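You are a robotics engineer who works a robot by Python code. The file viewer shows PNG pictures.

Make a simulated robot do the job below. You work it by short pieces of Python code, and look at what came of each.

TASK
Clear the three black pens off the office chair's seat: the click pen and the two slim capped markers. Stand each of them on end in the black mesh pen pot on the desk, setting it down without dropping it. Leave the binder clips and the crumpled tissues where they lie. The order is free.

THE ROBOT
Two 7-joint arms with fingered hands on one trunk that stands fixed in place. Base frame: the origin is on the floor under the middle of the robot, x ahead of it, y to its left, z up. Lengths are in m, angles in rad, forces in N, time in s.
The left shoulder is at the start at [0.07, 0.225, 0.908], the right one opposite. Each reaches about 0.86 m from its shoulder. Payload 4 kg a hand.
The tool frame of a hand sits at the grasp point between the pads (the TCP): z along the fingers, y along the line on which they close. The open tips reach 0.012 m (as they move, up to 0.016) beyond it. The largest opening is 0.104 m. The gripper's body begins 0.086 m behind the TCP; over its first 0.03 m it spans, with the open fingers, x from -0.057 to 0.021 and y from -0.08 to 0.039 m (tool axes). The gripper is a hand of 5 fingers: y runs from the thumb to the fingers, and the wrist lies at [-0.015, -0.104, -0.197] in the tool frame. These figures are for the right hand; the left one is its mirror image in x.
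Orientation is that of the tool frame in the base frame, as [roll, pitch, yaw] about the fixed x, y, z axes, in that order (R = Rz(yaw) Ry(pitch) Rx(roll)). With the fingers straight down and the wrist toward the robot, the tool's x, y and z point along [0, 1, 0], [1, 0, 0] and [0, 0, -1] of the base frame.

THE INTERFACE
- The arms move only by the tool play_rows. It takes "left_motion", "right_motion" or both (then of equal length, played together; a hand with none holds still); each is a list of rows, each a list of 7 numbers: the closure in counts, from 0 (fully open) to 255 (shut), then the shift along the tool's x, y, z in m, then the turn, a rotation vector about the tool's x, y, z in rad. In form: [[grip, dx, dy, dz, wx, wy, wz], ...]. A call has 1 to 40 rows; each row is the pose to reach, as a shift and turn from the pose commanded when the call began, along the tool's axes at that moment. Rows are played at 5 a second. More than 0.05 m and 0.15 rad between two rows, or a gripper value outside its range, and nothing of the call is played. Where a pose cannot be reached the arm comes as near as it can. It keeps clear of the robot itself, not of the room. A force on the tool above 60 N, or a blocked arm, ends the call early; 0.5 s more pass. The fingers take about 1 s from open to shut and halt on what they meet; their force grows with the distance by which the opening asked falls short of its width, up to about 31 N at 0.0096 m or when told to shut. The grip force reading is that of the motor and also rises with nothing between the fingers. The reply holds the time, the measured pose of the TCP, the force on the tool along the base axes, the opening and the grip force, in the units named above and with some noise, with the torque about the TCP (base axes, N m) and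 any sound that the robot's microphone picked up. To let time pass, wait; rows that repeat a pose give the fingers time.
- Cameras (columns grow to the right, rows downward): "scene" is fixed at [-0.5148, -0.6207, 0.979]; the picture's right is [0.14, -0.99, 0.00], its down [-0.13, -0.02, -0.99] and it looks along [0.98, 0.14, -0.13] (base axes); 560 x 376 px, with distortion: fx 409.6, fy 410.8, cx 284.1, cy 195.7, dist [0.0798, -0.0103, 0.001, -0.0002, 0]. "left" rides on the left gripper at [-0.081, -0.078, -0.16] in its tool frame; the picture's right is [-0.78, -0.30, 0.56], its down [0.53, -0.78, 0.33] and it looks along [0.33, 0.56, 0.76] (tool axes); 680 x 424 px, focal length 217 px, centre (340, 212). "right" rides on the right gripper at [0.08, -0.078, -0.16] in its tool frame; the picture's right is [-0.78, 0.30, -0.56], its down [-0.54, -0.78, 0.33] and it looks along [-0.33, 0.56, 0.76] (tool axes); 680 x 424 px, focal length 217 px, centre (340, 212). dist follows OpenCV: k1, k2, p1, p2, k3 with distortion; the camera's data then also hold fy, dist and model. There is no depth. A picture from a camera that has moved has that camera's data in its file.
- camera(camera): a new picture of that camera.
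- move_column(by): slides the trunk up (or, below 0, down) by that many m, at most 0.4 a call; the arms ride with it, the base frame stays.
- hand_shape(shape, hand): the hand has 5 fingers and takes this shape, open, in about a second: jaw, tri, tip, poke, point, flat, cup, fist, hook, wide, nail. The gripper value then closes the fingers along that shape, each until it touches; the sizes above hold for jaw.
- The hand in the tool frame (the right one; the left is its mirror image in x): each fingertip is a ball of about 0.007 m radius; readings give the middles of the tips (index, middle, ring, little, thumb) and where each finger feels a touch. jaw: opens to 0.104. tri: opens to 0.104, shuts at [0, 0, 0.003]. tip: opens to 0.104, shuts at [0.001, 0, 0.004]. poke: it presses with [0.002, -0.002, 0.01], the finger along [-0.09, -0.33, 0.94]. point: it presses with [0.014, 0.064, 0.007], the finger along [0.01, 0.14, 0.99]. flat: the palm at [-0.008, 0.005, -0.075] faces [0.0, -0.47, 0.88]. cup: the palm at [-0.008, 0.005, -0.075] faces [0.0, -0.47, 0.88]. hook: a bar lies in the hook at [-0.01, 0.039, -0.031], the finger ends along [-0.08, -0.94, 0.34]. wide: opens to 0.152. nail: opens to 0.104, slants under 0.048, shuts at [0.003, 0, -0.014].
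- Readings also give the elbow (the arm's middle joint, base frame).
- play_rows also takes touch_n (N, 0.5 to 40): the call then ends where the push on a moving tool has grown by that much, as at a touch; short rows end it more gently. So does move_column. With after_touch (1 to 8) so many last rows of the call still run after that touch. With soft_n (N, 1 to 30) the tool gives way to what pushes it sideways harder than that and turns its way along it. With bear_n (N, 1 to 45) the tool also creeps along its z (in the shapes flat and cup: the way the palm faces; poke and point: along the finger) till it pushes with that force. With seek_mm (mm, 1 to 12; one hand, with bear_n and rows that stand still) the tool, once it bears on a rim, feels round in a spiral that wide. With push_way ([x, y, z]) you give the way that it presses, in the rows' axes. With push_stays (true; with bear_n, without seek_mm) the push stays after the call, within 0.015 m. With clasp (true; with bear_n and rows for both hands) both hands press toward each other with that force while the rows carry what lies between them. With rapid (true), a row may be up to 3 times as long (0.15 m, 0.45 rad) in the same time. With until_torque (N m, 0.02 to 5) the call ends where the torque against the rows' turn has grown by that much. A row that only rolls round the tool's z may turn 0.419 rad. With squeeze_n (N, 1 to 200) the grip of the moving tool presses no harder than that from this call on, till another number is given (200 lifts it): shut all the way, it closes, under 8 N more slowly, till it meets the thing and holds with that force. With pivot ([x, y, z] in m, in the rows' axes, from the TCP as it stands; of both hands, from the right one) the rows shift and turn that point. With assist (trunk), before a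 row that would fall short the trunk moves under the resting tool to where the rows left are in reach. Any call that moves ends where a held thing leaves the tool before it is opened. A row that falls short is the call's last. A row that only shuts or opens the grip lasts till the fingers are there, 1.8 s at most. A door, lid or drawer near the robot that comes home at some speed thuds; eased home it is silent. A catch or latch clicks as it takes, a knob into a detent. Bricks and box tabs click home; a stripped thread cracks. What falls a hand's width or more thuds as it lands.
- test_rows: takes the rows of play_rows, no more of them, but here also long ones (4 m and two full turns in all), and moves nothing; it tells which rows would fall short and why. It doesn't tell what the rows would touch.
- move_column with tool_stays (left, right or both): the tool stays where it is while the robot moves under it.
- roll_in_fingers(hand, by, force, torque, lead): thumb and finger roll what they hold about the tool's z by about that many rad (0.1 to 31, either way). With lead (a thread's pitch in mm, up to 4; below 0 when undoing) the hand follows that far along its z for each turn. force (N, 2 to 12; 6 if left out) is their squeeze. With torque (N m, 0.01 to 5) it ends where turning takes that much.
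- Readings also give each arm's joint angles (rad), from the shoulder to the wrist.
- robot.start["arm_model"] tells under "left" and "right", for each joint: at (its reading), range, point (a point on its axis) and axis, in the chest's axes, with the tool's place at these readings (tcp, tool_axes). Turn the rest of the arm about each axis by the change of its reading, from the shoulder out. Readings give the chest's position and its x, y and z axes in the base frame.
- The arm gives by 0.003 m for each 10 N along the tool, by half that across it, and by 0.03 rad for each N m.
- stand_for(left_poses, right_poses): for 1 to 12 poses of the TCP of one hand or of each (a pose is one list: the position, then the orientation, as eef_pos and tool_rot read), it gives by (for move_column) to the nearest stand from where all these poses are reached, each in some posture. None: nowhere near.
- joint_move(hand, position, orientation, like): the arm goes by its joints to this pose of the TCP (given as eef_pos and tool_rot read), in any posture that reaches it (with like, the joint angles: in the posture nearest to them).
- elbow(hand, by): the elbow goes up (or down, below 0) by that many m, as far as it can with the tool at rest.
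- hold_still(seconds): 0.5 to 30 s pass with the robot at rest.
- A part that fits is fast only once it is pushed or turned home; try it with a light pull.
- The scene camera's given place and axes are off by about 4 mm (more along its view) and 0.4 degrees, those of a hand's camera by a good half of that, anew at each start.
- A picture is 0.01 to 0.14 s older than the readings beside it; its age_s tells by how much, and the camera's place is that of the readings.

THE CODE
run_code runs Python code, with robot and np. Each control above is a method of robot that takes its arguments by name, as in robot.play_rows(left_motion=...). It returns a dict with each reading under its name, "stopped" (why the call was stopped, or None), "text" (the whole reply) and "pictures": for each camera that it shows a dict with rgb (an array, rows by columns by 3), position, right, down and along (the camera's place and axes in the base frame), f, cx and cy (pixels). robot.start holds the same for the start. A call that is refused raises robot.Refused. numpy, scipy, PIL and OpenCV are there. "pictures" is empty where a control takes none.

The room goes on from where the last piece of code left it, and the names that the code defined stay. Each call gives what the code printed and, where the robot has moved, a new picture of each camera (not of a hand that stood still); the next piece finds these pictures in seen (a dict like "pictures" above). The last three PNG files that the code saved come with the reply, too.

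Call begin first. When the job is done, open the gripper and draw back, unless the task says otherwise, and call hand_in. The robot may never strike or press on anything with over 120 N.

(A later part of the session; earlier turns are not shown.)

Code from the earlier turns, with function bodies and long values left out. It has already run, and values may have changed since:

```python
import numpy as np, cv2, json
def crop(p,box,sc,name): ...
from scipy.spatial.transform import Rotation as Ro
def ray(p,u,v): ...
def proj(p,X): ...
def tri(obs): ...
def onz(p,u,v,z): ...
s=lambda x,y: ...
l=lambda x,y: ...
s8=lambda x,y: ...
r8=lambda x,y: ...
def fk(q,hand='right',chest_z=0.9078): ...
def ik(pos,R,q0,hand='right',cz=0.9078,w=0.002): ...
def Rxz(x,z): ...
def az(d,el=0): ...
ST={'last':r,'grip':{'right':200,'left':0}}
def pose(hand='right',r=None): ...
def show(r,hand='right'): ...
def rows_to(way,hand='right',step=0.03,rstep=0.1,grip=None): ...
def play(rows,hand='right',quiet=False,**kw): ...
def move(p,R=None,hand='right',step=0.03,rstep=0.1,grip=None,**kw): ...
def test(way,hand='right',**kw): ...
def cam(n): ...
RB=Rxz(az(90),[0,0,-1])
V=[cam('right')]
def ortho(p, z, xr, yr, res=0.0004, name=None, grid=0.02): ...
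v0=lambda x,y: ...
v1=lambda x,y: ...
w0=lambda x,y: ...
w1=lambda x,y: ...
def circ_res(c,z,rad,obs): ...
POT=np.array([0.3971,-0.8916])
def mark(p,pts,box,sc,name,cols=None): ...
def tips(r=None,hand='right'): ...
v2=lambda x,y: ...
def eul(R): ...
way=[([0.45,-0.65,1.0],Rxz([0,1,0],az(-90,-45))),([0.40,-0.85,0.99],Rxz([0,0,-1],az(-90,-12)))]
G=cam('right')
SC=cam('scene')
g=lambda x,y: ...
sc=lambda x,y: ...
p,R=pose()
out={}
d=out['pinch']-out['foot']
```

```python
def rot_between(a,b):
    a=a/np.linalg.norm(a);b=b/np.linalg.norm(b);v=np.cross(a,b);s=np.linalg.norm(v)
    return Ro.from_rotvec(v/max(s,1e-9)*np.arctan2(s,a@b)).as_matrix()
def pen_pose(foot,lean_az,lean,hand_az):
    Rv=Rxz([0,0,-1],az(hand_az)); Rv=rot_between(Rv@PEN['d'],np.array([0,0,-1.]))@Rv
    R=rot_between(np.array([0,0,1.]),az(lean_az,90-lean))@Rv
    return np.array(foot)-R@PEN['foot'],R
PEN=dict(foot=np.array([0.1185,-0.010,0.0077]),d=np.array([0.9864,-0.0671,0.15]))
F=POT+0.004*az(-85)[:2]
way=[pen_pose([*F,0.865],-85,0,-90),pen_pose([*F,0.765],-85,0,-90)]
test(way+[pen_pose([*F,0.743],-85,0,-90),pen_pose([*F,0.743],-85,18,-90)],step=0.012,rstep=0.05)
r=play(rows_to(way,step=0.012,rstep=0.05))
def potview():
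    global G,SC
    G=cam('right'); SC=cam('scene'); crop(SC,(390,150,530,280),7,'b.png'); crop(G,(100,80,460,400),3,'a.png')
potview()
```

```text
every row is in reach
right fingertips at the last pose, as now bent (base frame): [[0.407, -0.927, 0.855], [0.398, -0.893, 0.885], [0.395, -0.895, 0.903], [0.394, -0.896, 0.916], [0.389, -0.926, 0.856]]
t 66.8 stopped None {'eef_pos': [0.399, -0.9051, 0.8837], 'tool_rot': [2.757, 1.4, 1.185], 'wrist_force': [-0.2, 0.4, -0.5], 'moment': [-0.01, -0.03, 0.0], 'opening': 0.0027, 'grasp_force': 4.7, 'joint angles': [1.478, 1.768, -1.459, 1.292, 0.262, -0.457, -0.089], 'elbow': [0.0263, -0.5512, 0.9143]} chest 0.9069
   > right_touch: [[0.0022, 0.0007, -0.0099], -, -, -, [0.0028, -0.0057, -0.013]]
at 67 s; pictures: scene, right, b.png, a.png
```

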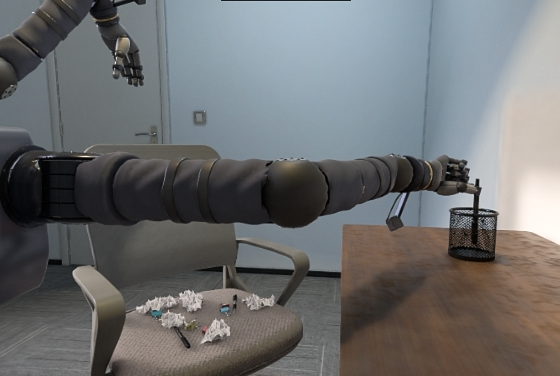

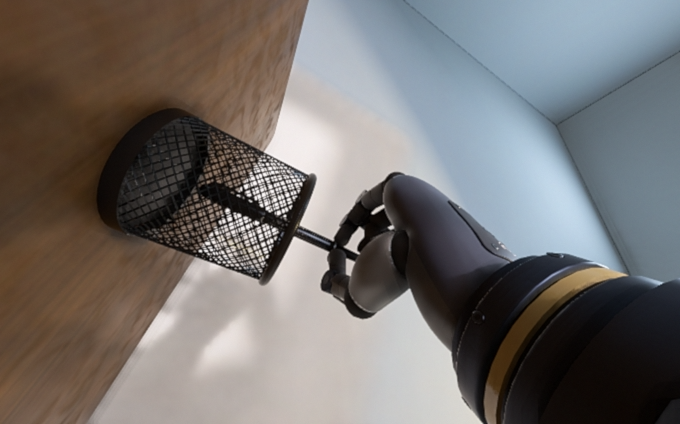

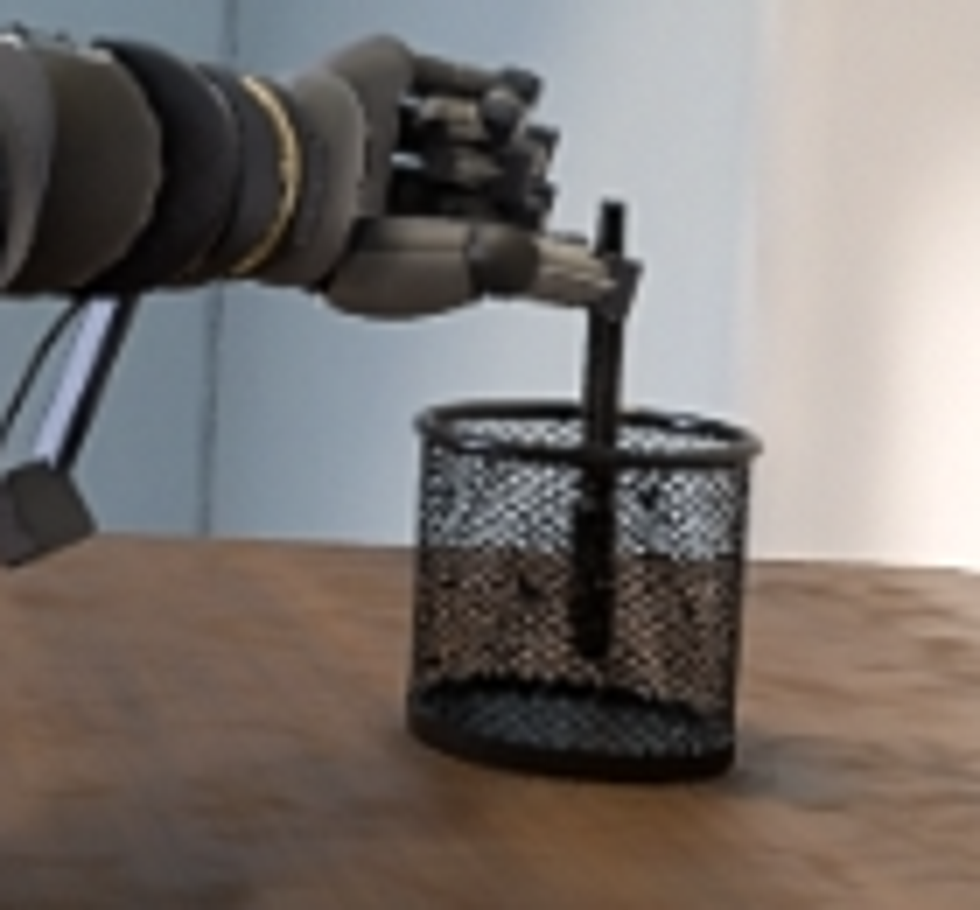

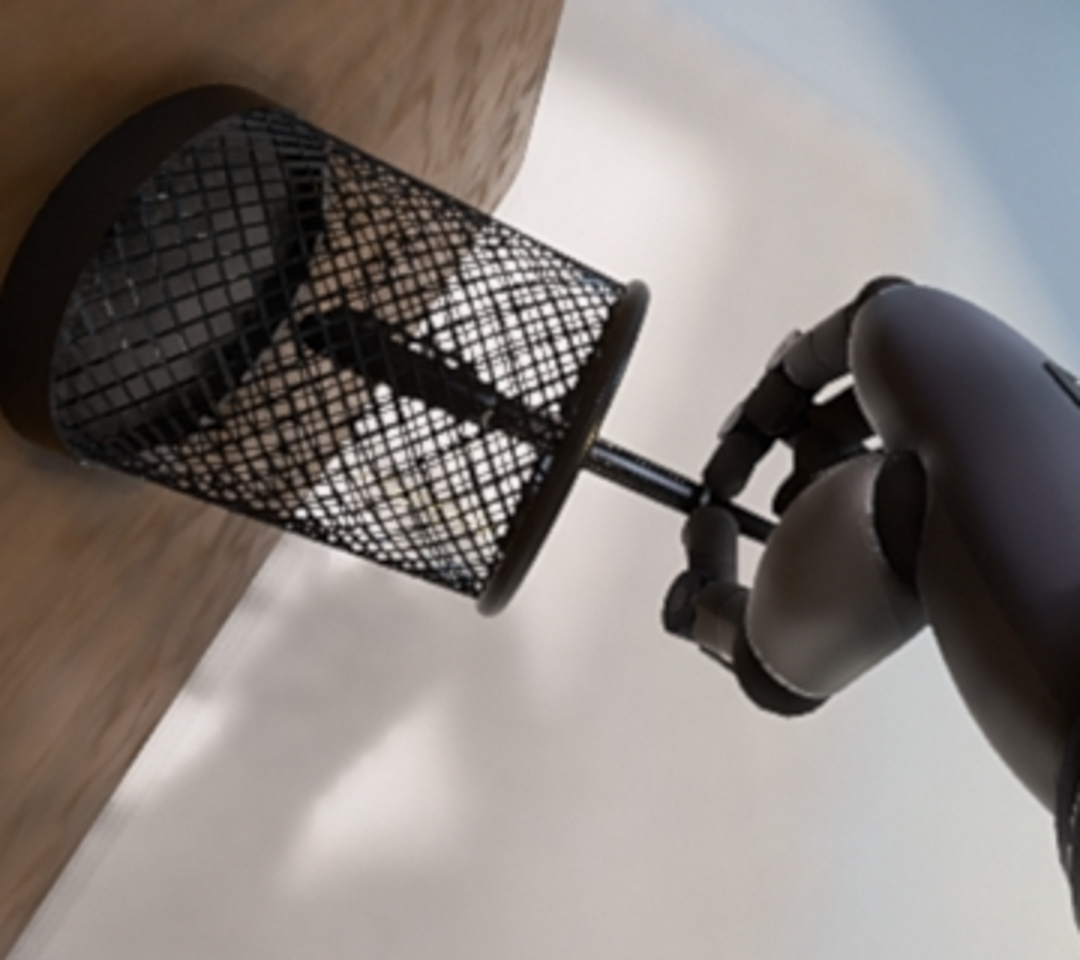

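```python
r=play(rows_to([pen_pose([*F,0.758],-85,9,-90),pen_pose([*F,0.752],-85,17,-90)],step=0.006,rstep=0.04))
r=play(rows_to([pen_pose([*F,0.739],-85,17,-90)],step=0.001),touch_n=1.0)
p,R=pose();print('foot',p+R@PEN['foot'])
potview()
```

```text
t 68.8 stopped None {'eef_pos': [0.401, -0.9405, 0.8612], 'tool_rot': [3.049, 1.126, 1.468], 'wrist_force': [0.1, -1.0, -0.1], 'moment': [0.0, 0.02, -0.01], 'opening': 0.0032, 'grasp_force': 4.7, 'joint angles': [1.386, 1.627, -1.218, 0.946, 1.08, -0.506, -0.841], 'elbow': [0.0701, -0.5576, 0.9133]} chest 0.9069
   > right_touch: [[0.0029, 0.0021, -0.0115], -, -, -, [0.0037, -0.0059, -0.0133]]
t 70.9 stopped stopped in row 8 (right hand): the force on the tool changed by as much as was asked; the commanded pose now lies on the row's line, as far along as the tool got {'eef_pos': [0.4028, -0.9397, 0.8555], 'tool_rot': [3.049, 1.126, 1.468], 'wrist_force': [-0.2, 0.6, 0.6], 'moment': [0.01, 0.02, 0.0], 'opening': 0.0033, 'grasp_force': 5.3, 'joint angles': [1.372, 1.627, -1.232, 0.942, 1.08, -0.483, -0.822], 'elbow': [0.0711, -0.5575, 0.9138]} chest 0.9069
   > right_touch: [[0.0035, 0.0025, -0.0098], -, -, -, [0.0032, -0.0059, -0.013]]
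   > stopped in row 8 (right hand): the force on the tool changed by as much as was asked; the commanded pose now lies on the row's line, as far along as the tool got
foot [ 0.398  -0.8957  0.7448]
at 71 s; pictures: scene, right, b.png, a.png
```

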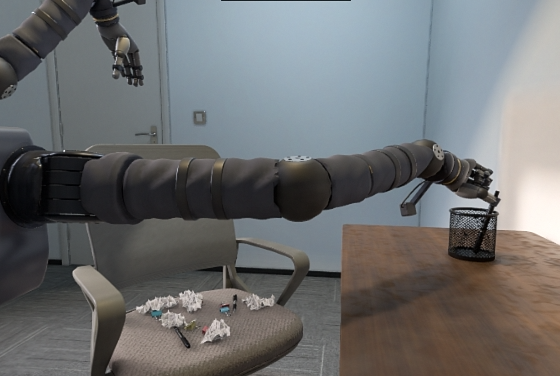

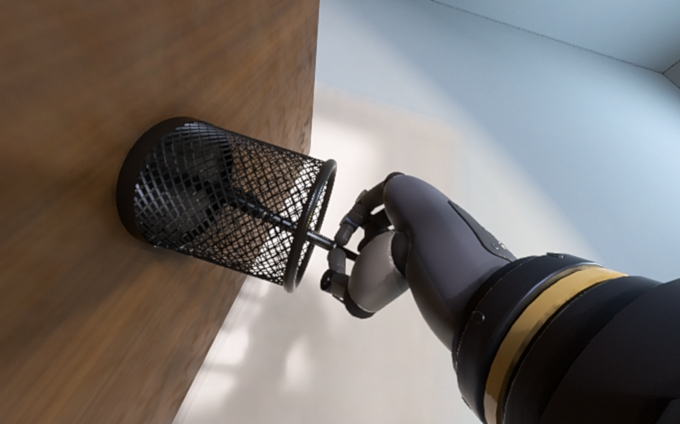

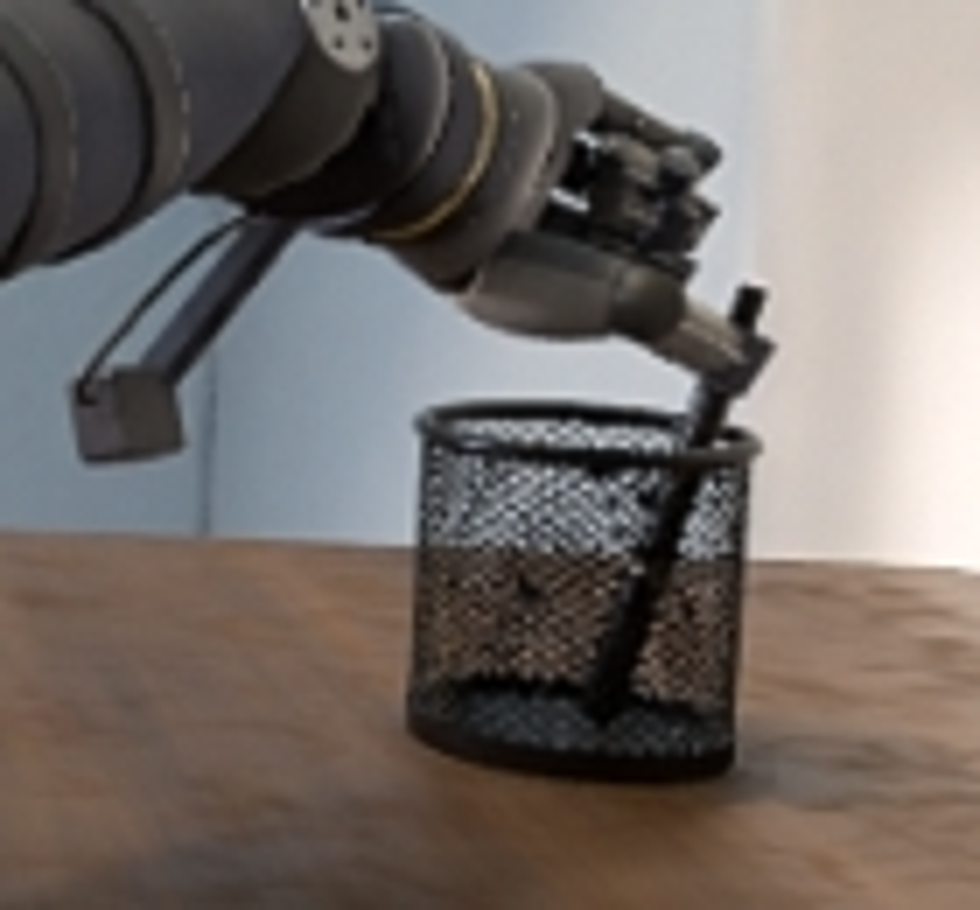

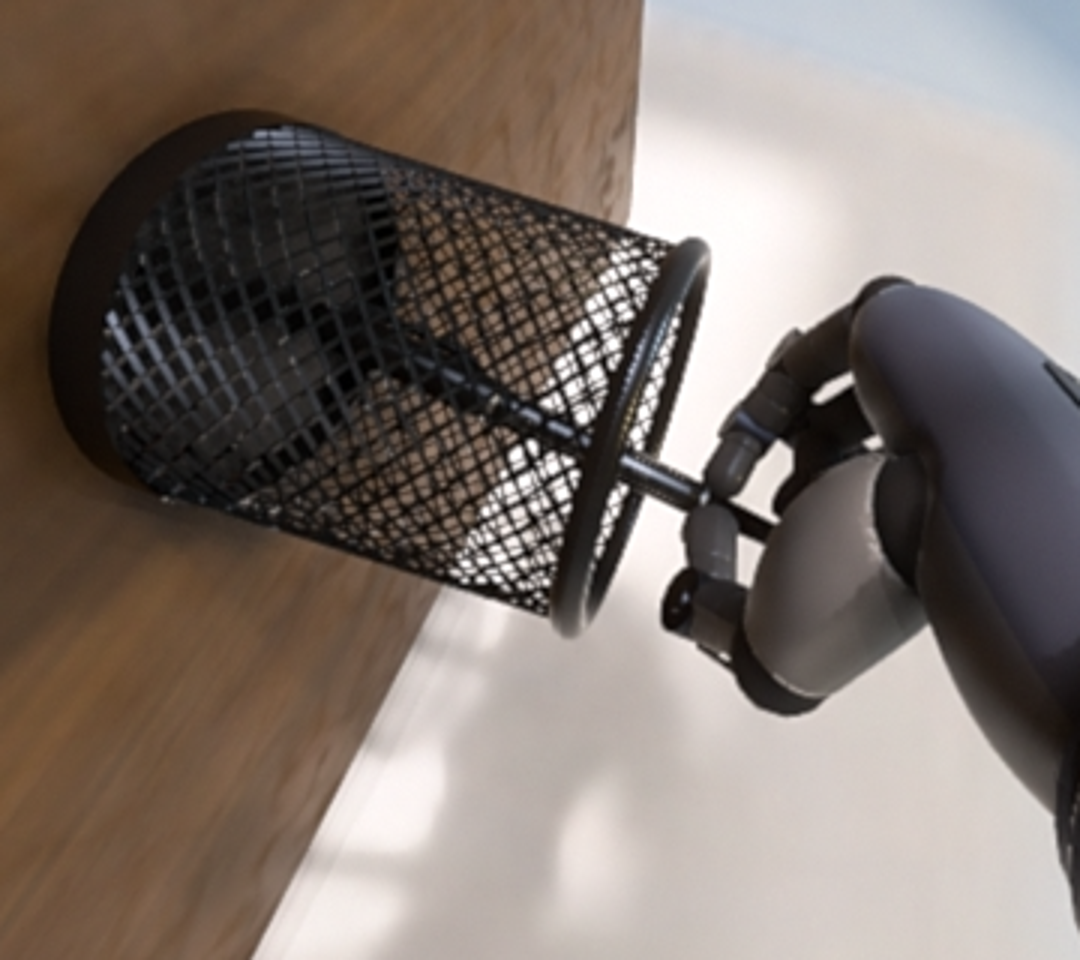

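```python
r=robot.hold_still(seconds=1.5); ST['last']=r; show(r)
def down_rows(dz,n=2,hold=4):
    p,R=pose(); v=R.T@np.array([0,0,-dz]); g=ST['grip']['right']
    return [[g,*(v*i/n),0,0,0] for i in range(1,n+1)]+[[g,*v,0,0,0]]*hold
r=play(down_rows(0.001))
p,R=pose();print('foot',p+R@PEN['foot'])
potview()
```

```text
t 72.4 stopped None {'eef_pos': [0.4029, -0.9397, 0.8554], 'tool_rot': [3.049, 1.126, 1.468], 'wrist_force': [0.7, 0.2, 1.2], 'mean force': [-0.29, -0.3, 1.21], 'moment': [-0.01, 0.04, -0.02], 'opening': 0.0033, 'grasp_force': 5.4, 'joint angles': [1.372, 1.627, -1.232, 0.942, 1.08, -0.483, -0.822], 'elbow': [0.0711, -0.5575, 0.9138]} chest 0.9069
   > right_touch: [[0.0036, 0.0016, -0.0115], -, -, -, [0.0026, -0.0069, -0.013]]
t 73.7 stopped None {'eef_pos': [0.4029, -0.9397, 0.8553], 'tool_rot': [3.049, 1.126, 1.468], 'wrist_force': [-0.6, 0.1, 1.3], 'mean force': [-0.09, -0.2, 0.94], 'moment': [0.0, -0.03, 0.03], 'opening': 0.0033, 'grasp_force': 4.9, 'joint angles': [1.372, 1.627, -1.232, 0.944, 1.08, -0.483, -0.822], 'elbow': [0.0711, -0.5575, 0.9138]} chest 0.9069
   > right_touch: [[0.003, 0.0014, -0.0118], -, -, -, [0.0026, -0.0064, -0.0135]]
foot [ 0.3981 -0.8957  0.7446]
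at 74 s; pictures: scene, b.png, a.png
```

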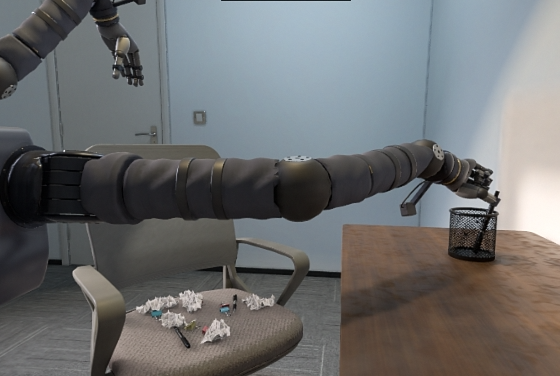

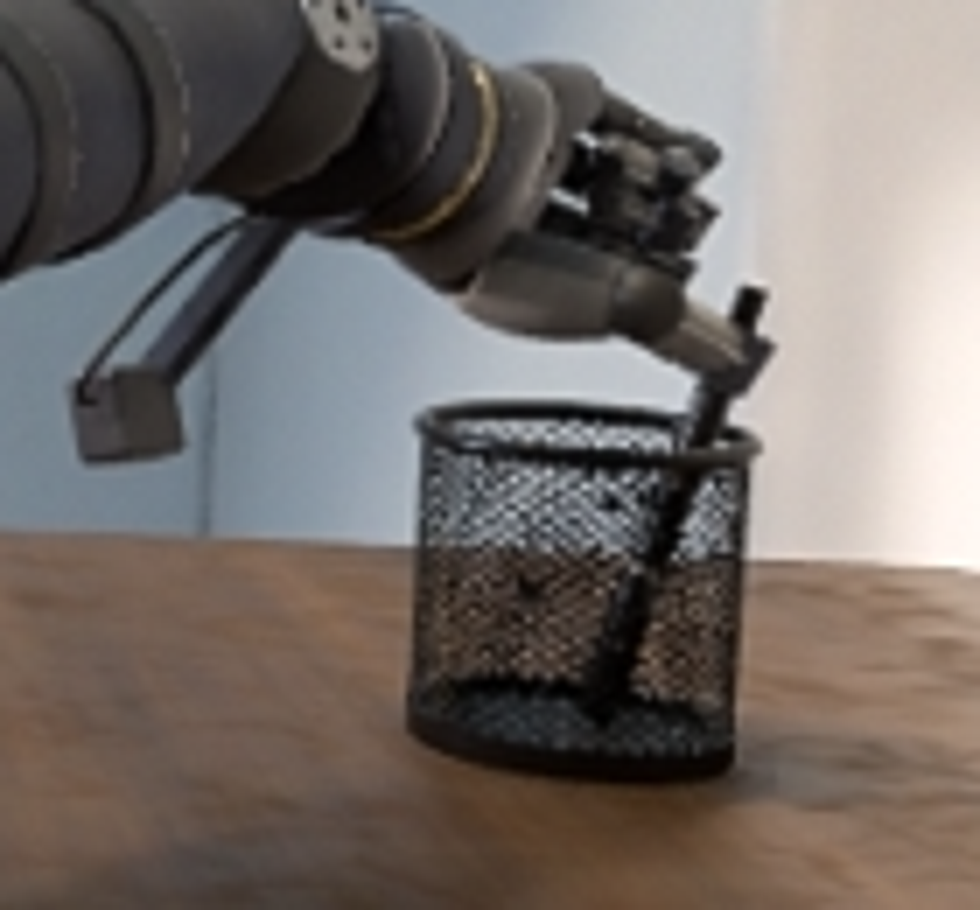

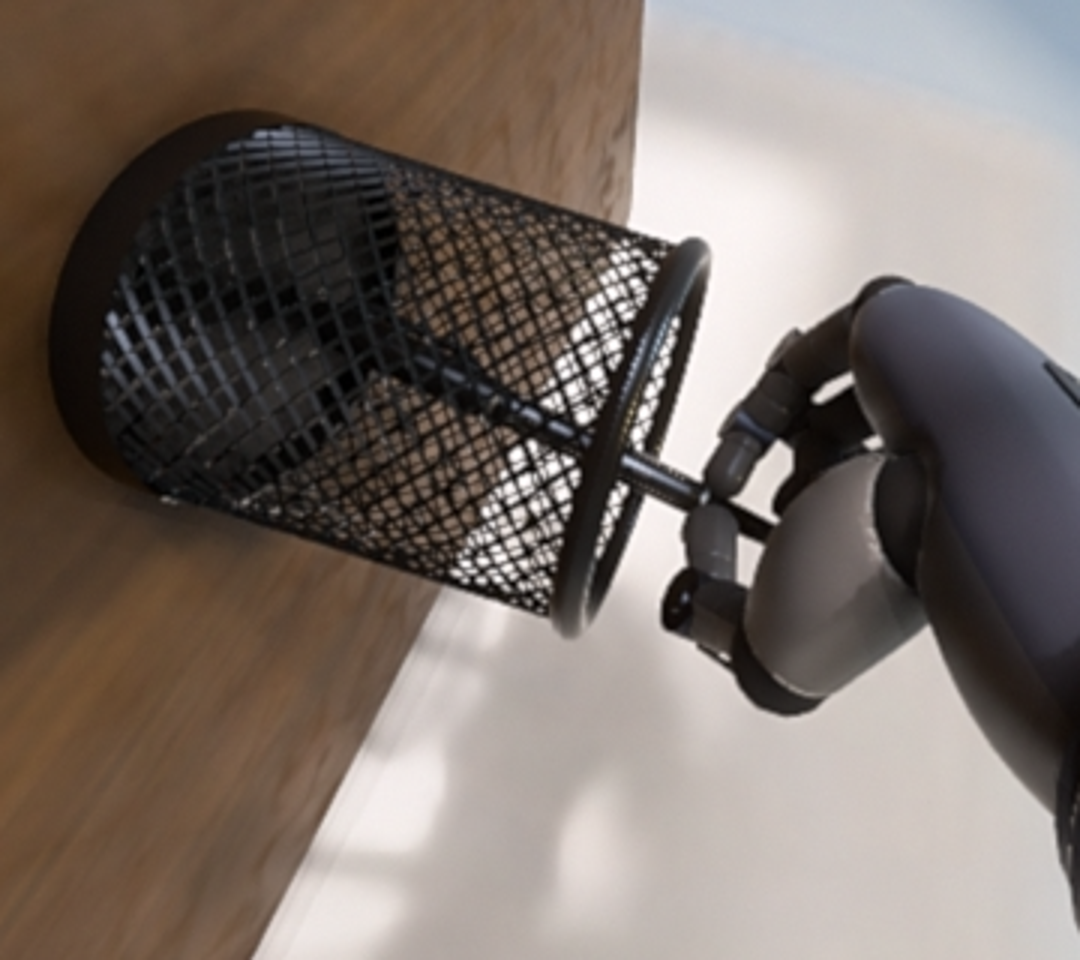

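```python
r=play([[g_,0,0,0,0,0,0] for g_ in (240,230,220,210,200,200)])
potview(); crop(SC,(390,150,530,280),7,'c.png')
p,R=pose()
r=play(rows_to([(p-0.03*R[:,2]+[0,0,0.005],R),(p-0.06*R[:,2]+[0,0,0.06],R)],step=0.01))
potview()
```

```text
t 75.9 stopped None {'eef_pos': [0.4029, -0.9399, 0.8551], 'tool_rot': [3.049, 1.127, 1.467], 'wrist_force': [-0.2, -0.9, 0.5], 'mean force': [-0.04, -0.09, 0.13], 'moment': [-0.05, -0.02, 0.02], 'opening': 0.0223, 'grasp_force': 0.1, 'joint angles': [1.372, 1.627, -1.234, 0.944, 1.08, -0.483, -0.822], 'elbow': [0.0711, -0.5575, 0.9138]} chest 0.9069
t 78.7 stopped None {'eef_pos': [0.4018, -0.8854, 0.942], 'tool_rot': [3.049, 1.127, 1.467], 'wrist_force': [0.5, -0.1, -0.3], 'moment': [-0.03, -0.02, 0.01], 'opening': 0.0224, 'grasp_force': 0.1, 'joint angles': [1.443, 1.672, -1.026, 1.196, 0.909, -0.806, -0.763], 'elbow': [0.0552, -0.5537, 0.9207]} chest 0.9069
at 79 s; pictures: scene, right, c.png, b.png, a.png
```

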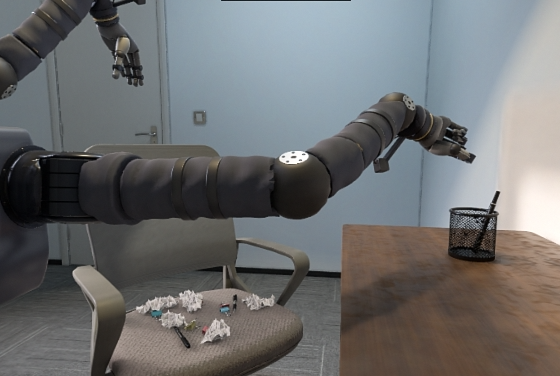

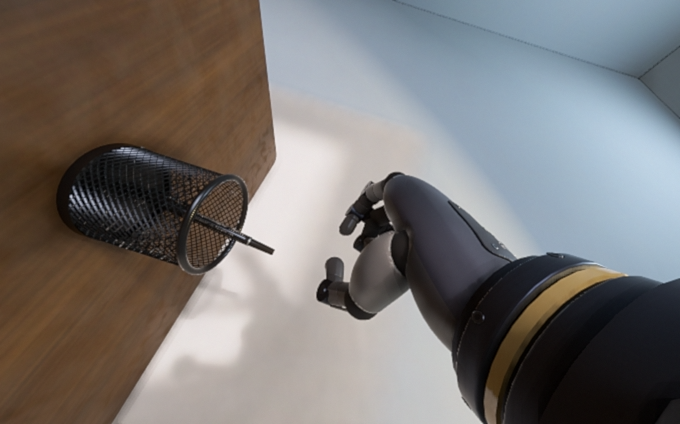

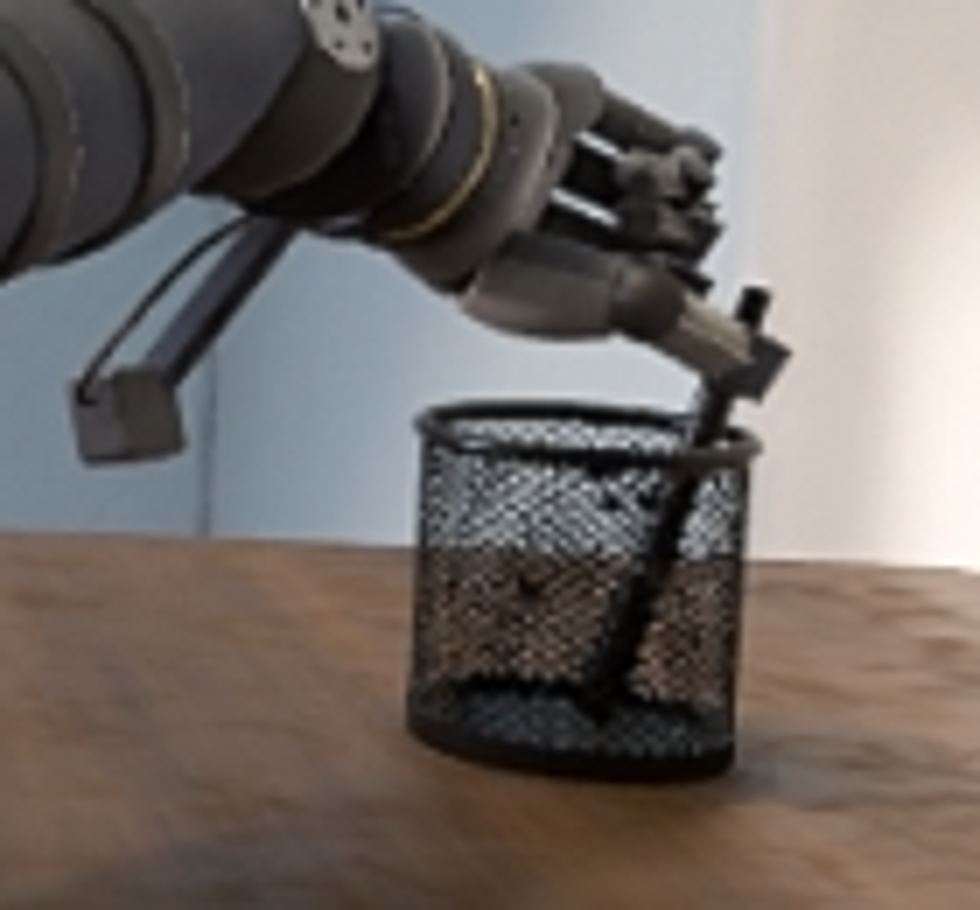

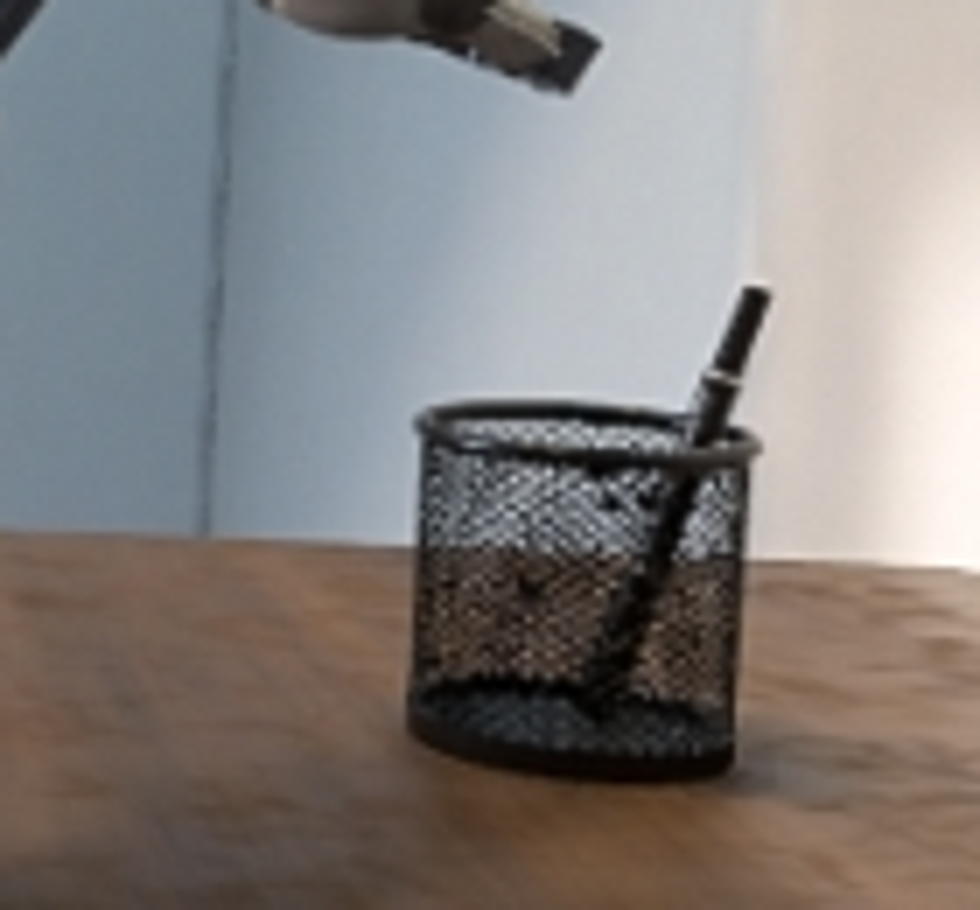

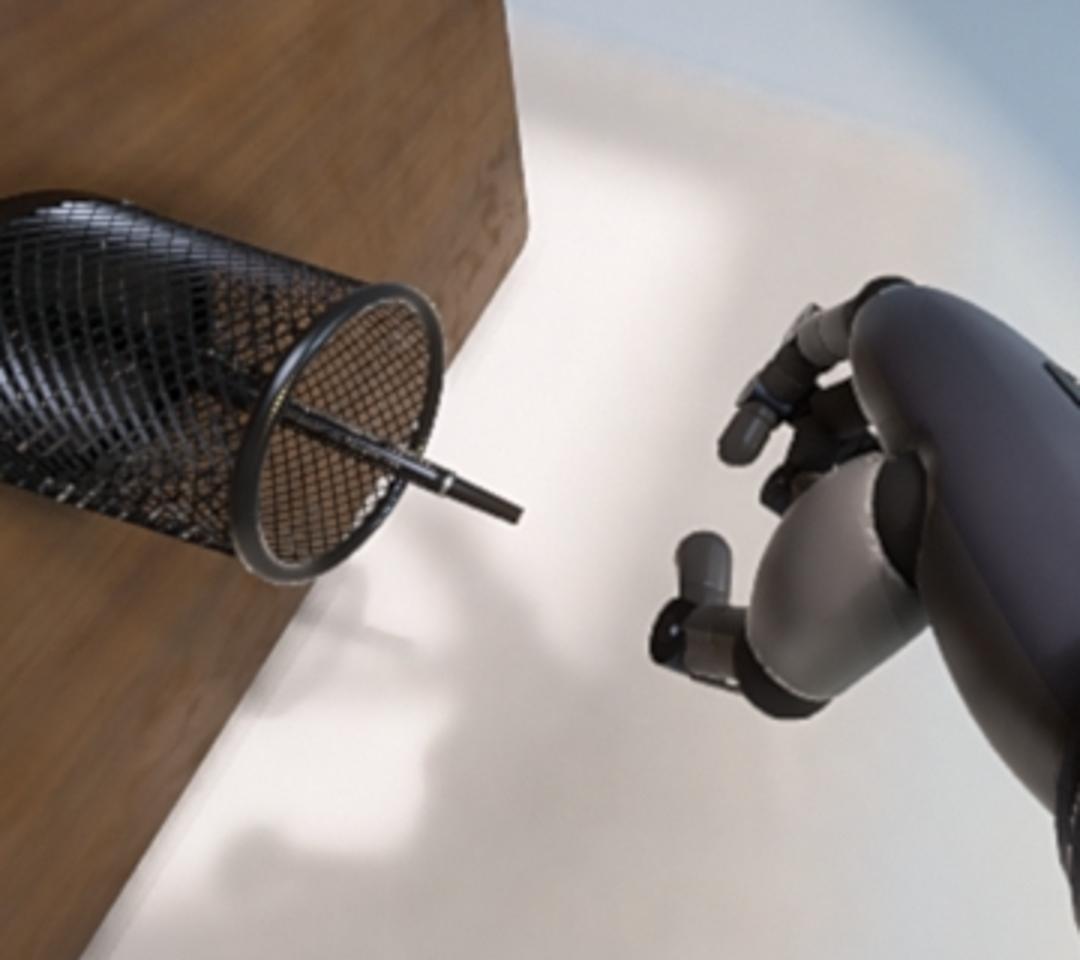

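```python
g3=lambda x,y:(G,100+x/3-.5,80+y/3-.5)
s7=lambda x,y:(SC,390+x/7-.5,150+y/7-.5)
print('B top',tri([g3(520,516),s7(757,290)]))
RC=Rxz(az(13),[0,0,-1])
way=[([0.45,-0.65,1.0],Rxz([0,1,0],az(-90,-45))),([0.50,-0.45,0.92],Rxz([0,1,0],az(-90,-75))),([0.53,-0.37,0.75],RB)]
r=play(rows_to(way,step=0.035,rstep=0.1))
way=[([0.56,-0.34,0.66],Rxz(az(50),[0,0,-1]))]
test(way+[([0.63,-0.31,0.60],RC),([0.665,-0.298,0.456],RC)])
r=play(rows_to(way,step=0.03,rstep=0.1))
U=[cam('right')]
```

```text
B top (array([ 0.4002, -0.9351,  0.8775]), [[-0.0, -0.0], [-0.0, 0.0]])
t 83.5 stopped None {'eef_pos': [0.5321, -0.37, 0.7506], 'tool_rot': [-3.137, -0.005, 1.566], 'wrist_force': [0.0, 0.3, 0.2], 'moment': [-0.02, -0.01, -0.04], 'opening': 0.0224, 'grasp_force': 0.1, 'joint angles': [1.096, 1.295, -0.89, 1.943, 1.173, -1.288, 0.613], 'elbow': [0.1691, -0.5386, 0.876]} chest 0.9084
every row is in reach
right fingertips at the last pose, as now bent (base frame): [[0.673, -0.316, 0.47], [0.657, -0.296, 0.504], [0.641, -0.297, 0.512], [0.63, -0.298, 0.519], [0.664, -0.279, 0.472]]
t 85.6 stopped None {'eef_pos': [0.5603, -0.3398, 0.6595], 'tool_rot': [3.14, -0.001, 0.869], 'wrist_force': [0.2, 0.8, 1.1], 'moment': [0.04, -0.01, 0.01], 'opening': 0.0224, 'grasp_force': 0.0, 'joint angles': [1.049, 0.993, -1.065, 1.888, 0.677, -1.644, 1.438], 'elbow': [0.2444, -0.4888, 0.82]} chest 0.9066
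at 86 s; pictures: scene, right
```

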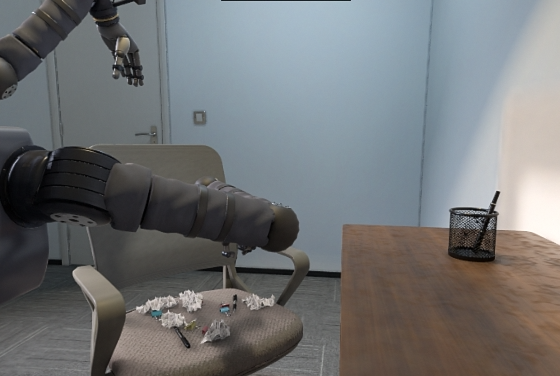

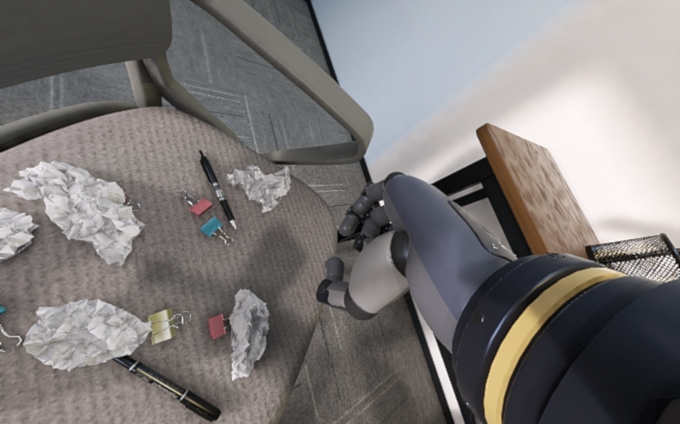

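```python
r=play(rows_to([([0.63,-0.305,0.60],RC),([0.66,-0.30,0.53],RC)],step=0.02,rstep=0.08))
U.append(cam('right'))
ortho(U[0],0.470,(0.60,0.80),(-0.38,-0.22),res=0.0002,grid=0.01,name='a.png')
ortho(U[1],0.470,(0.60,0.80),(-0.38,-0.22),res=0.0002,grid=0.01,name='b.png')
ortho(V[2],0.470,(0.60,0.80),(-0.38,-0.22),res=0.0002,grid=0.01,name='c.png')
```

```text
t 88.6 stopped None {'eef_pos': [0.6612, -0.2988, 0.5303], 'tool_rot': [3.137, 0.0, 0.234], 'wrist_force': [-0.5, -1.1, 0.0], 'moment': [-0.02, -0.02, -0.02], 'opening': 0.0224, 'grasp_force': 0.1, 'joint angles': [1.058, 0.401, -1.134, 1.002, 0.44, -1.676, 1.847], 'elbow': [0.345, -0.3363, 0.7641]} chest 0.9063
at 89 s; pictures: scene, right, a.png, b.png, c.png
```

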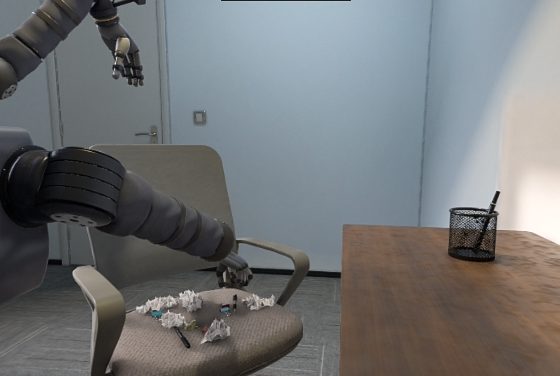

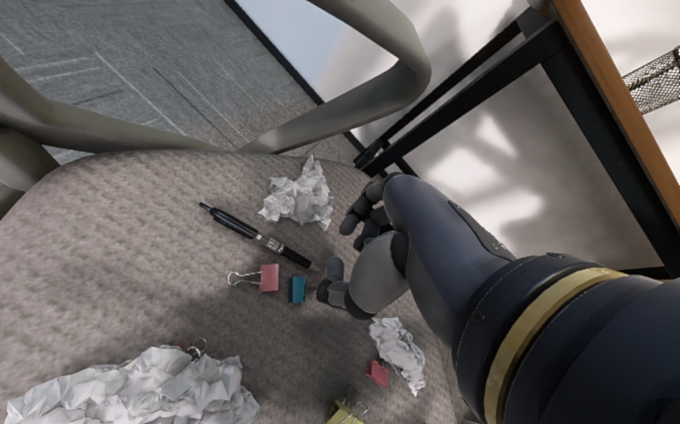

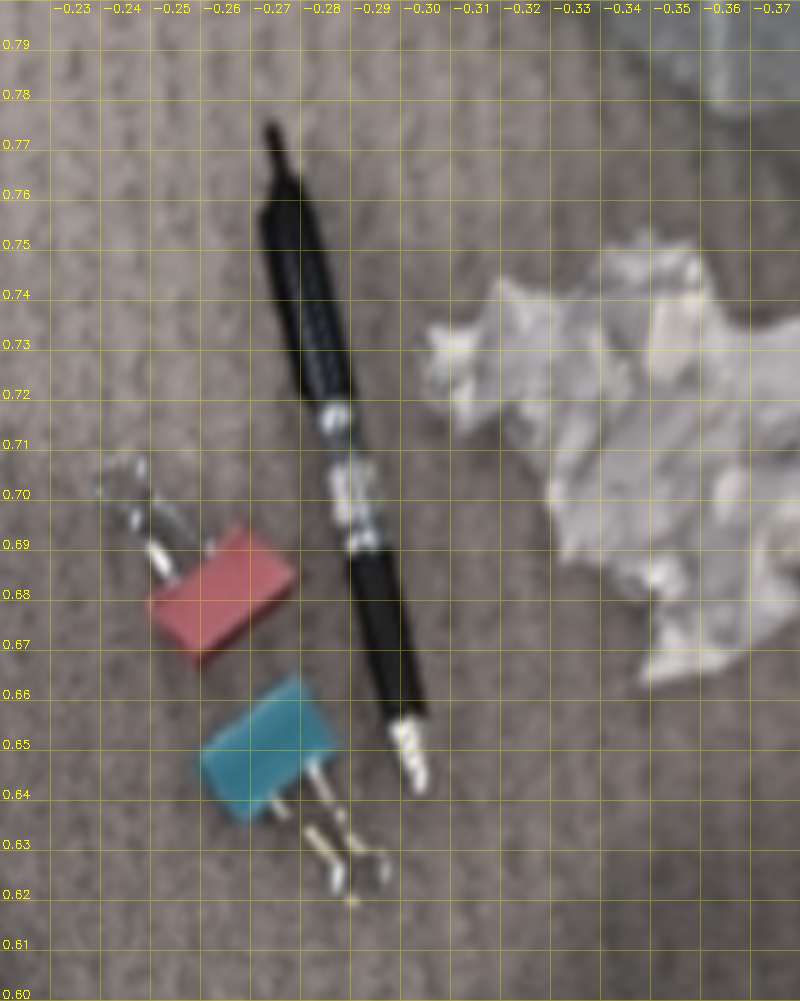

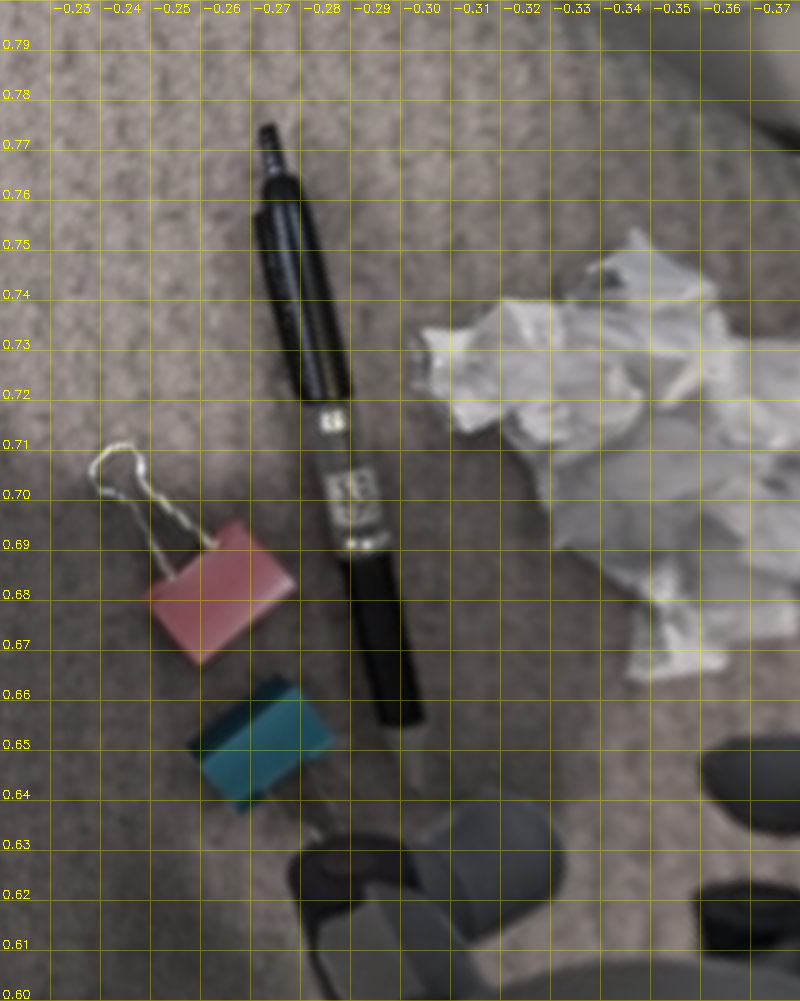

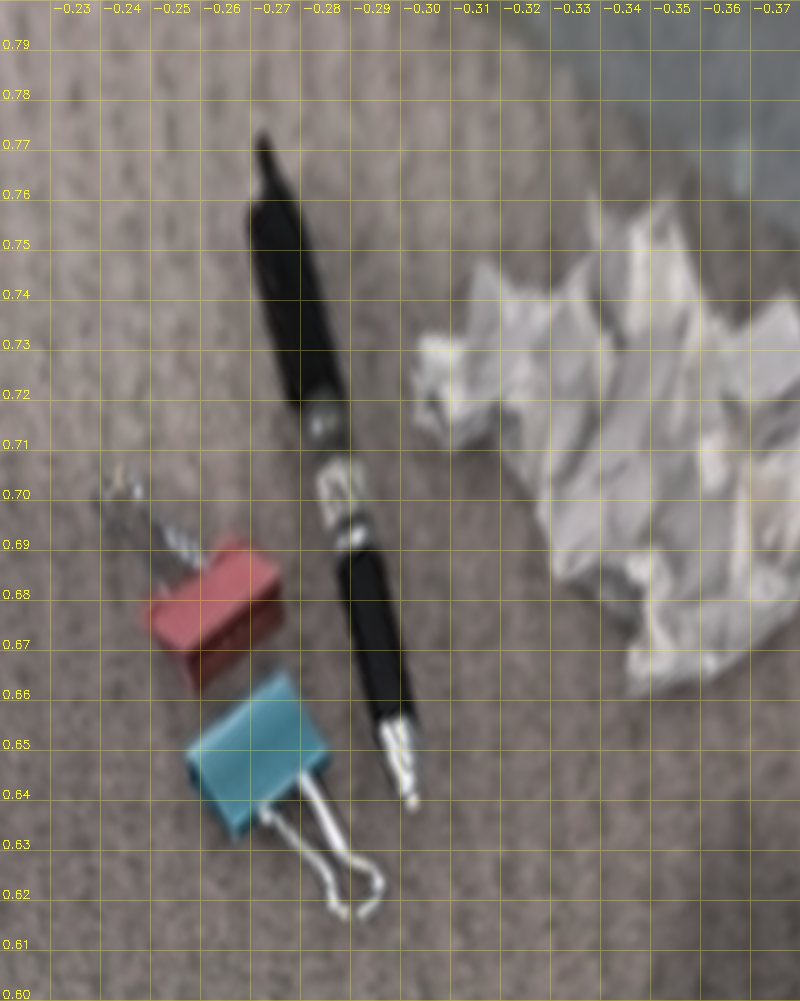

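```python
pp=np.array([0.4018,-0.8854,0.942]);RR=Ro.from_euler('xyz',[3.049,1.127,1.467]).as_matrix()
crop(SC,(420,110,490,175),14,'a.png'); crop(G,(300,190,380,320),8,'b.png')
X,e=tri([g3(672,635),s7(570,58)]); print(RR.T@(X-pp),e)
for t in [[0.003,-0.0188,-0.015],[0.0021,0.0198,-0.0147],[0.003,-0.04,-0.025],[0.003,-0.04,-0.015]]:
    X=pp+RR@np.array(t); print(t,(proj(SC,X)+.5-[420,110])*14,(proj(G,X)+.5-[300,190])*8)
L=cam('left'); c=proj(L,pose()[0]).astype(int); print(c); crop(L,(c[0]-50,c[1]-40,c[0]+50,c[1]+40),9,'c.png')
```

```text
[ 0.0037 -0.0384 -0.0144] [[5.0, 1.3], [-0.0, 1.9]]
[0.003, -0.0188, -0.015] [680.6089 685.643 ] [306.0566 628.5673]
[0.0021, 0.0198, -0.0147] [616.3226 661.3172] [416.6594 310.0124]
[0.003, -0.04, -0.025] [654.5562 667.0437] [295.5538 839.0993]
[0.003, -0.04, -0.015] [721.398  697.2954] [235.5401 843.7029]
[514 218]
at 89 s; pictures: a.png, b.png, c.png
```

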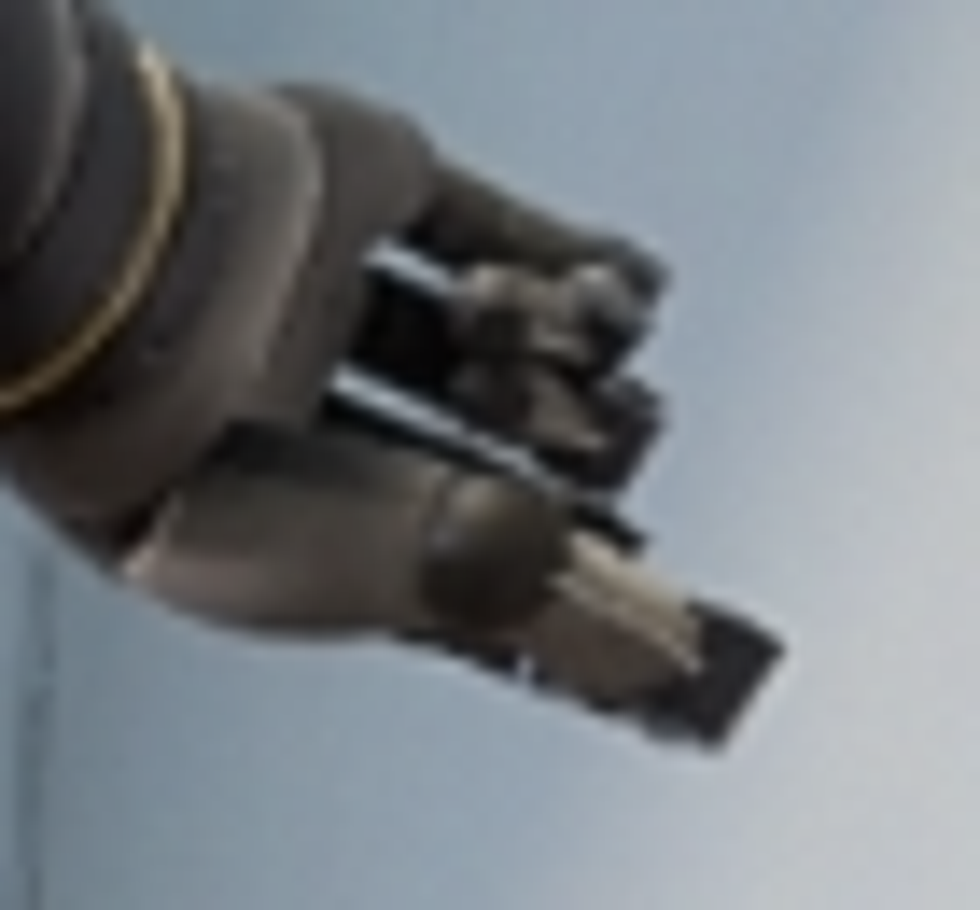

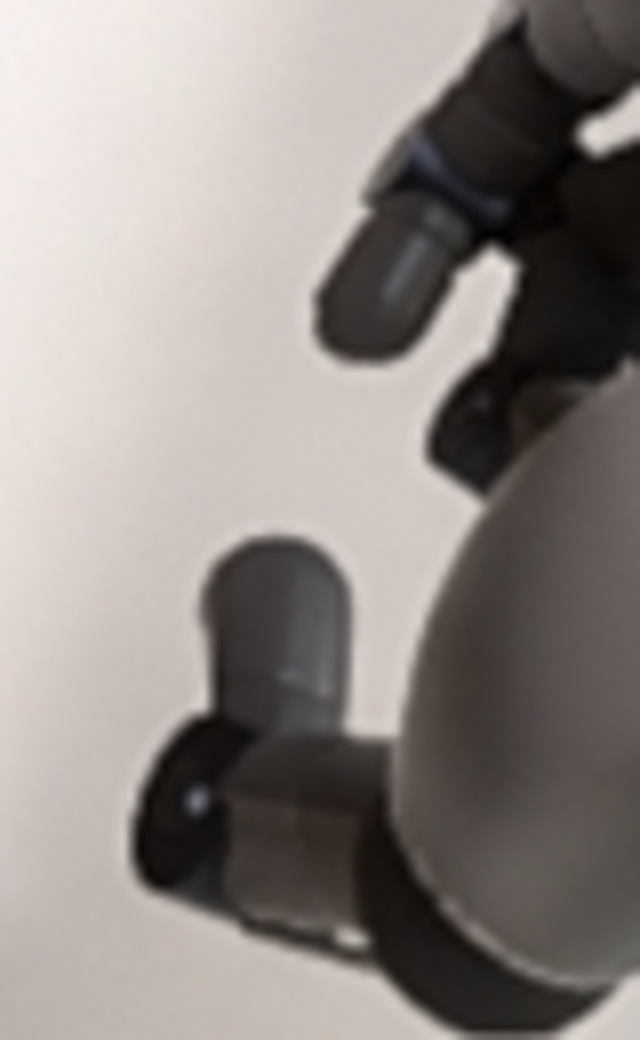

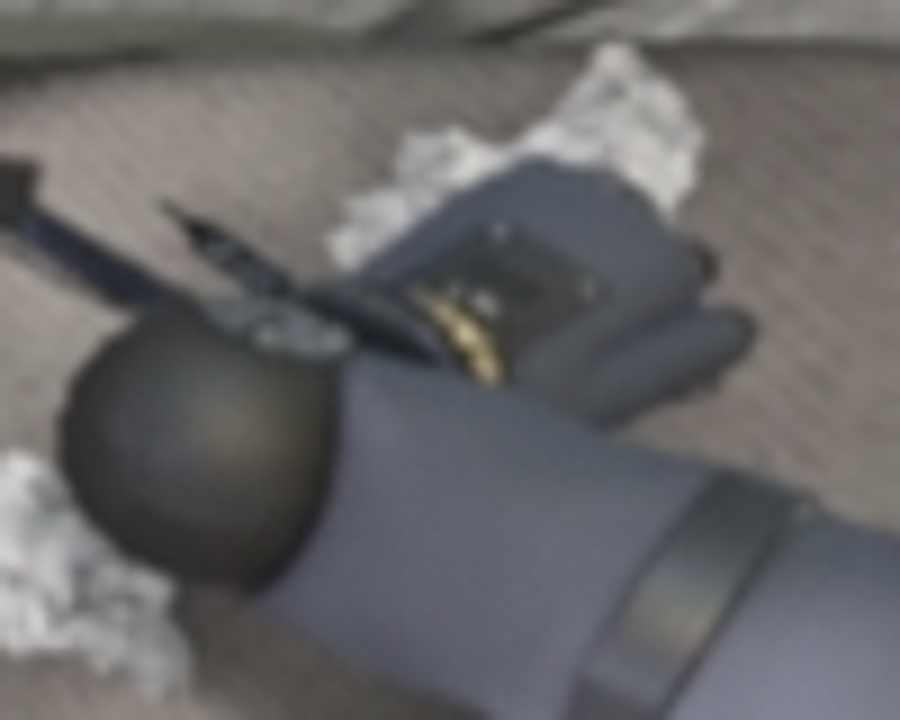

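```python
r=move([0.655,-0.30,0.57],RC,step=0.02)
r=robot.hand_shape(shape='tip',hand='right'); ST['last']=r; print(r['right_fingertips'])
for g_ in (150,200,215):
    r=play([[g_,0,0,0,0,0,0]]*3,quiet=True); print(g_,r['right_opening'],r['right_fingertips'])
G=cam('right');SC=cam('scene');T=tips()
mark(G,[T[0],T[4]],(280,160,420,330),6,'a.png')
mark(SC,[T[0],T[4]],(190,230,290,330),9,'b.png')
```

```text
t 89.5 stopped None {'eef_pos': [0.6563, -0.3016, 0.5705], 'tool_rot': [-3.135, -0.006, 0.222], 'wrist_force': [-0.9, -0.2, -0.2], 'moment': [-0.05, -0.02, 0.01], 'opening': 0.0224, 'grasp_force': 0.0, 'joint angles': [1.101, 0.457, -1.129, 1.115, 0.489, -1.77, 1.85], 'elbow': [0.3453, -0.3558, 0.7781]} chest 0.9066
[[0.0, 0.0572, 0.0033], [-0.009, -0.003, -0.0469], [-0.0246, -0.0072, -0.0552], [-0.0356, -0.0078, -0.0624], [0.0013, -0.0576, 0.0022]]
150 0.0437 [[0.0, 0.0294, 0.0041], [-0.009, -0.003, -0.0469], [-0.0246, -0.0072, -0.0552], [-0.0356, -0.0078, -0.0624], [0.0003, -0.0287, 0.003]]
200 0.0212 [[0.0, 0.0184, 0.0033], [-0.009, -0.003, -0.0469], [-0.0246, -0.0072, -0.0552], [-0.0371, -0.0083, -0.0623], [-0.0007, -0.0192, 0.0031]]
215 0.0164 [[0.0013, 0.0149, 0.0042], [-0.009, -0.003, -0.0469], [-0.0246, -0.0072, -0.0552], [-0.0364, -0.0078, -0.0611], [0.0002, -0.015, 0.0025]]
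at 96 s; pictures: scene, right, a.png, b.png
```

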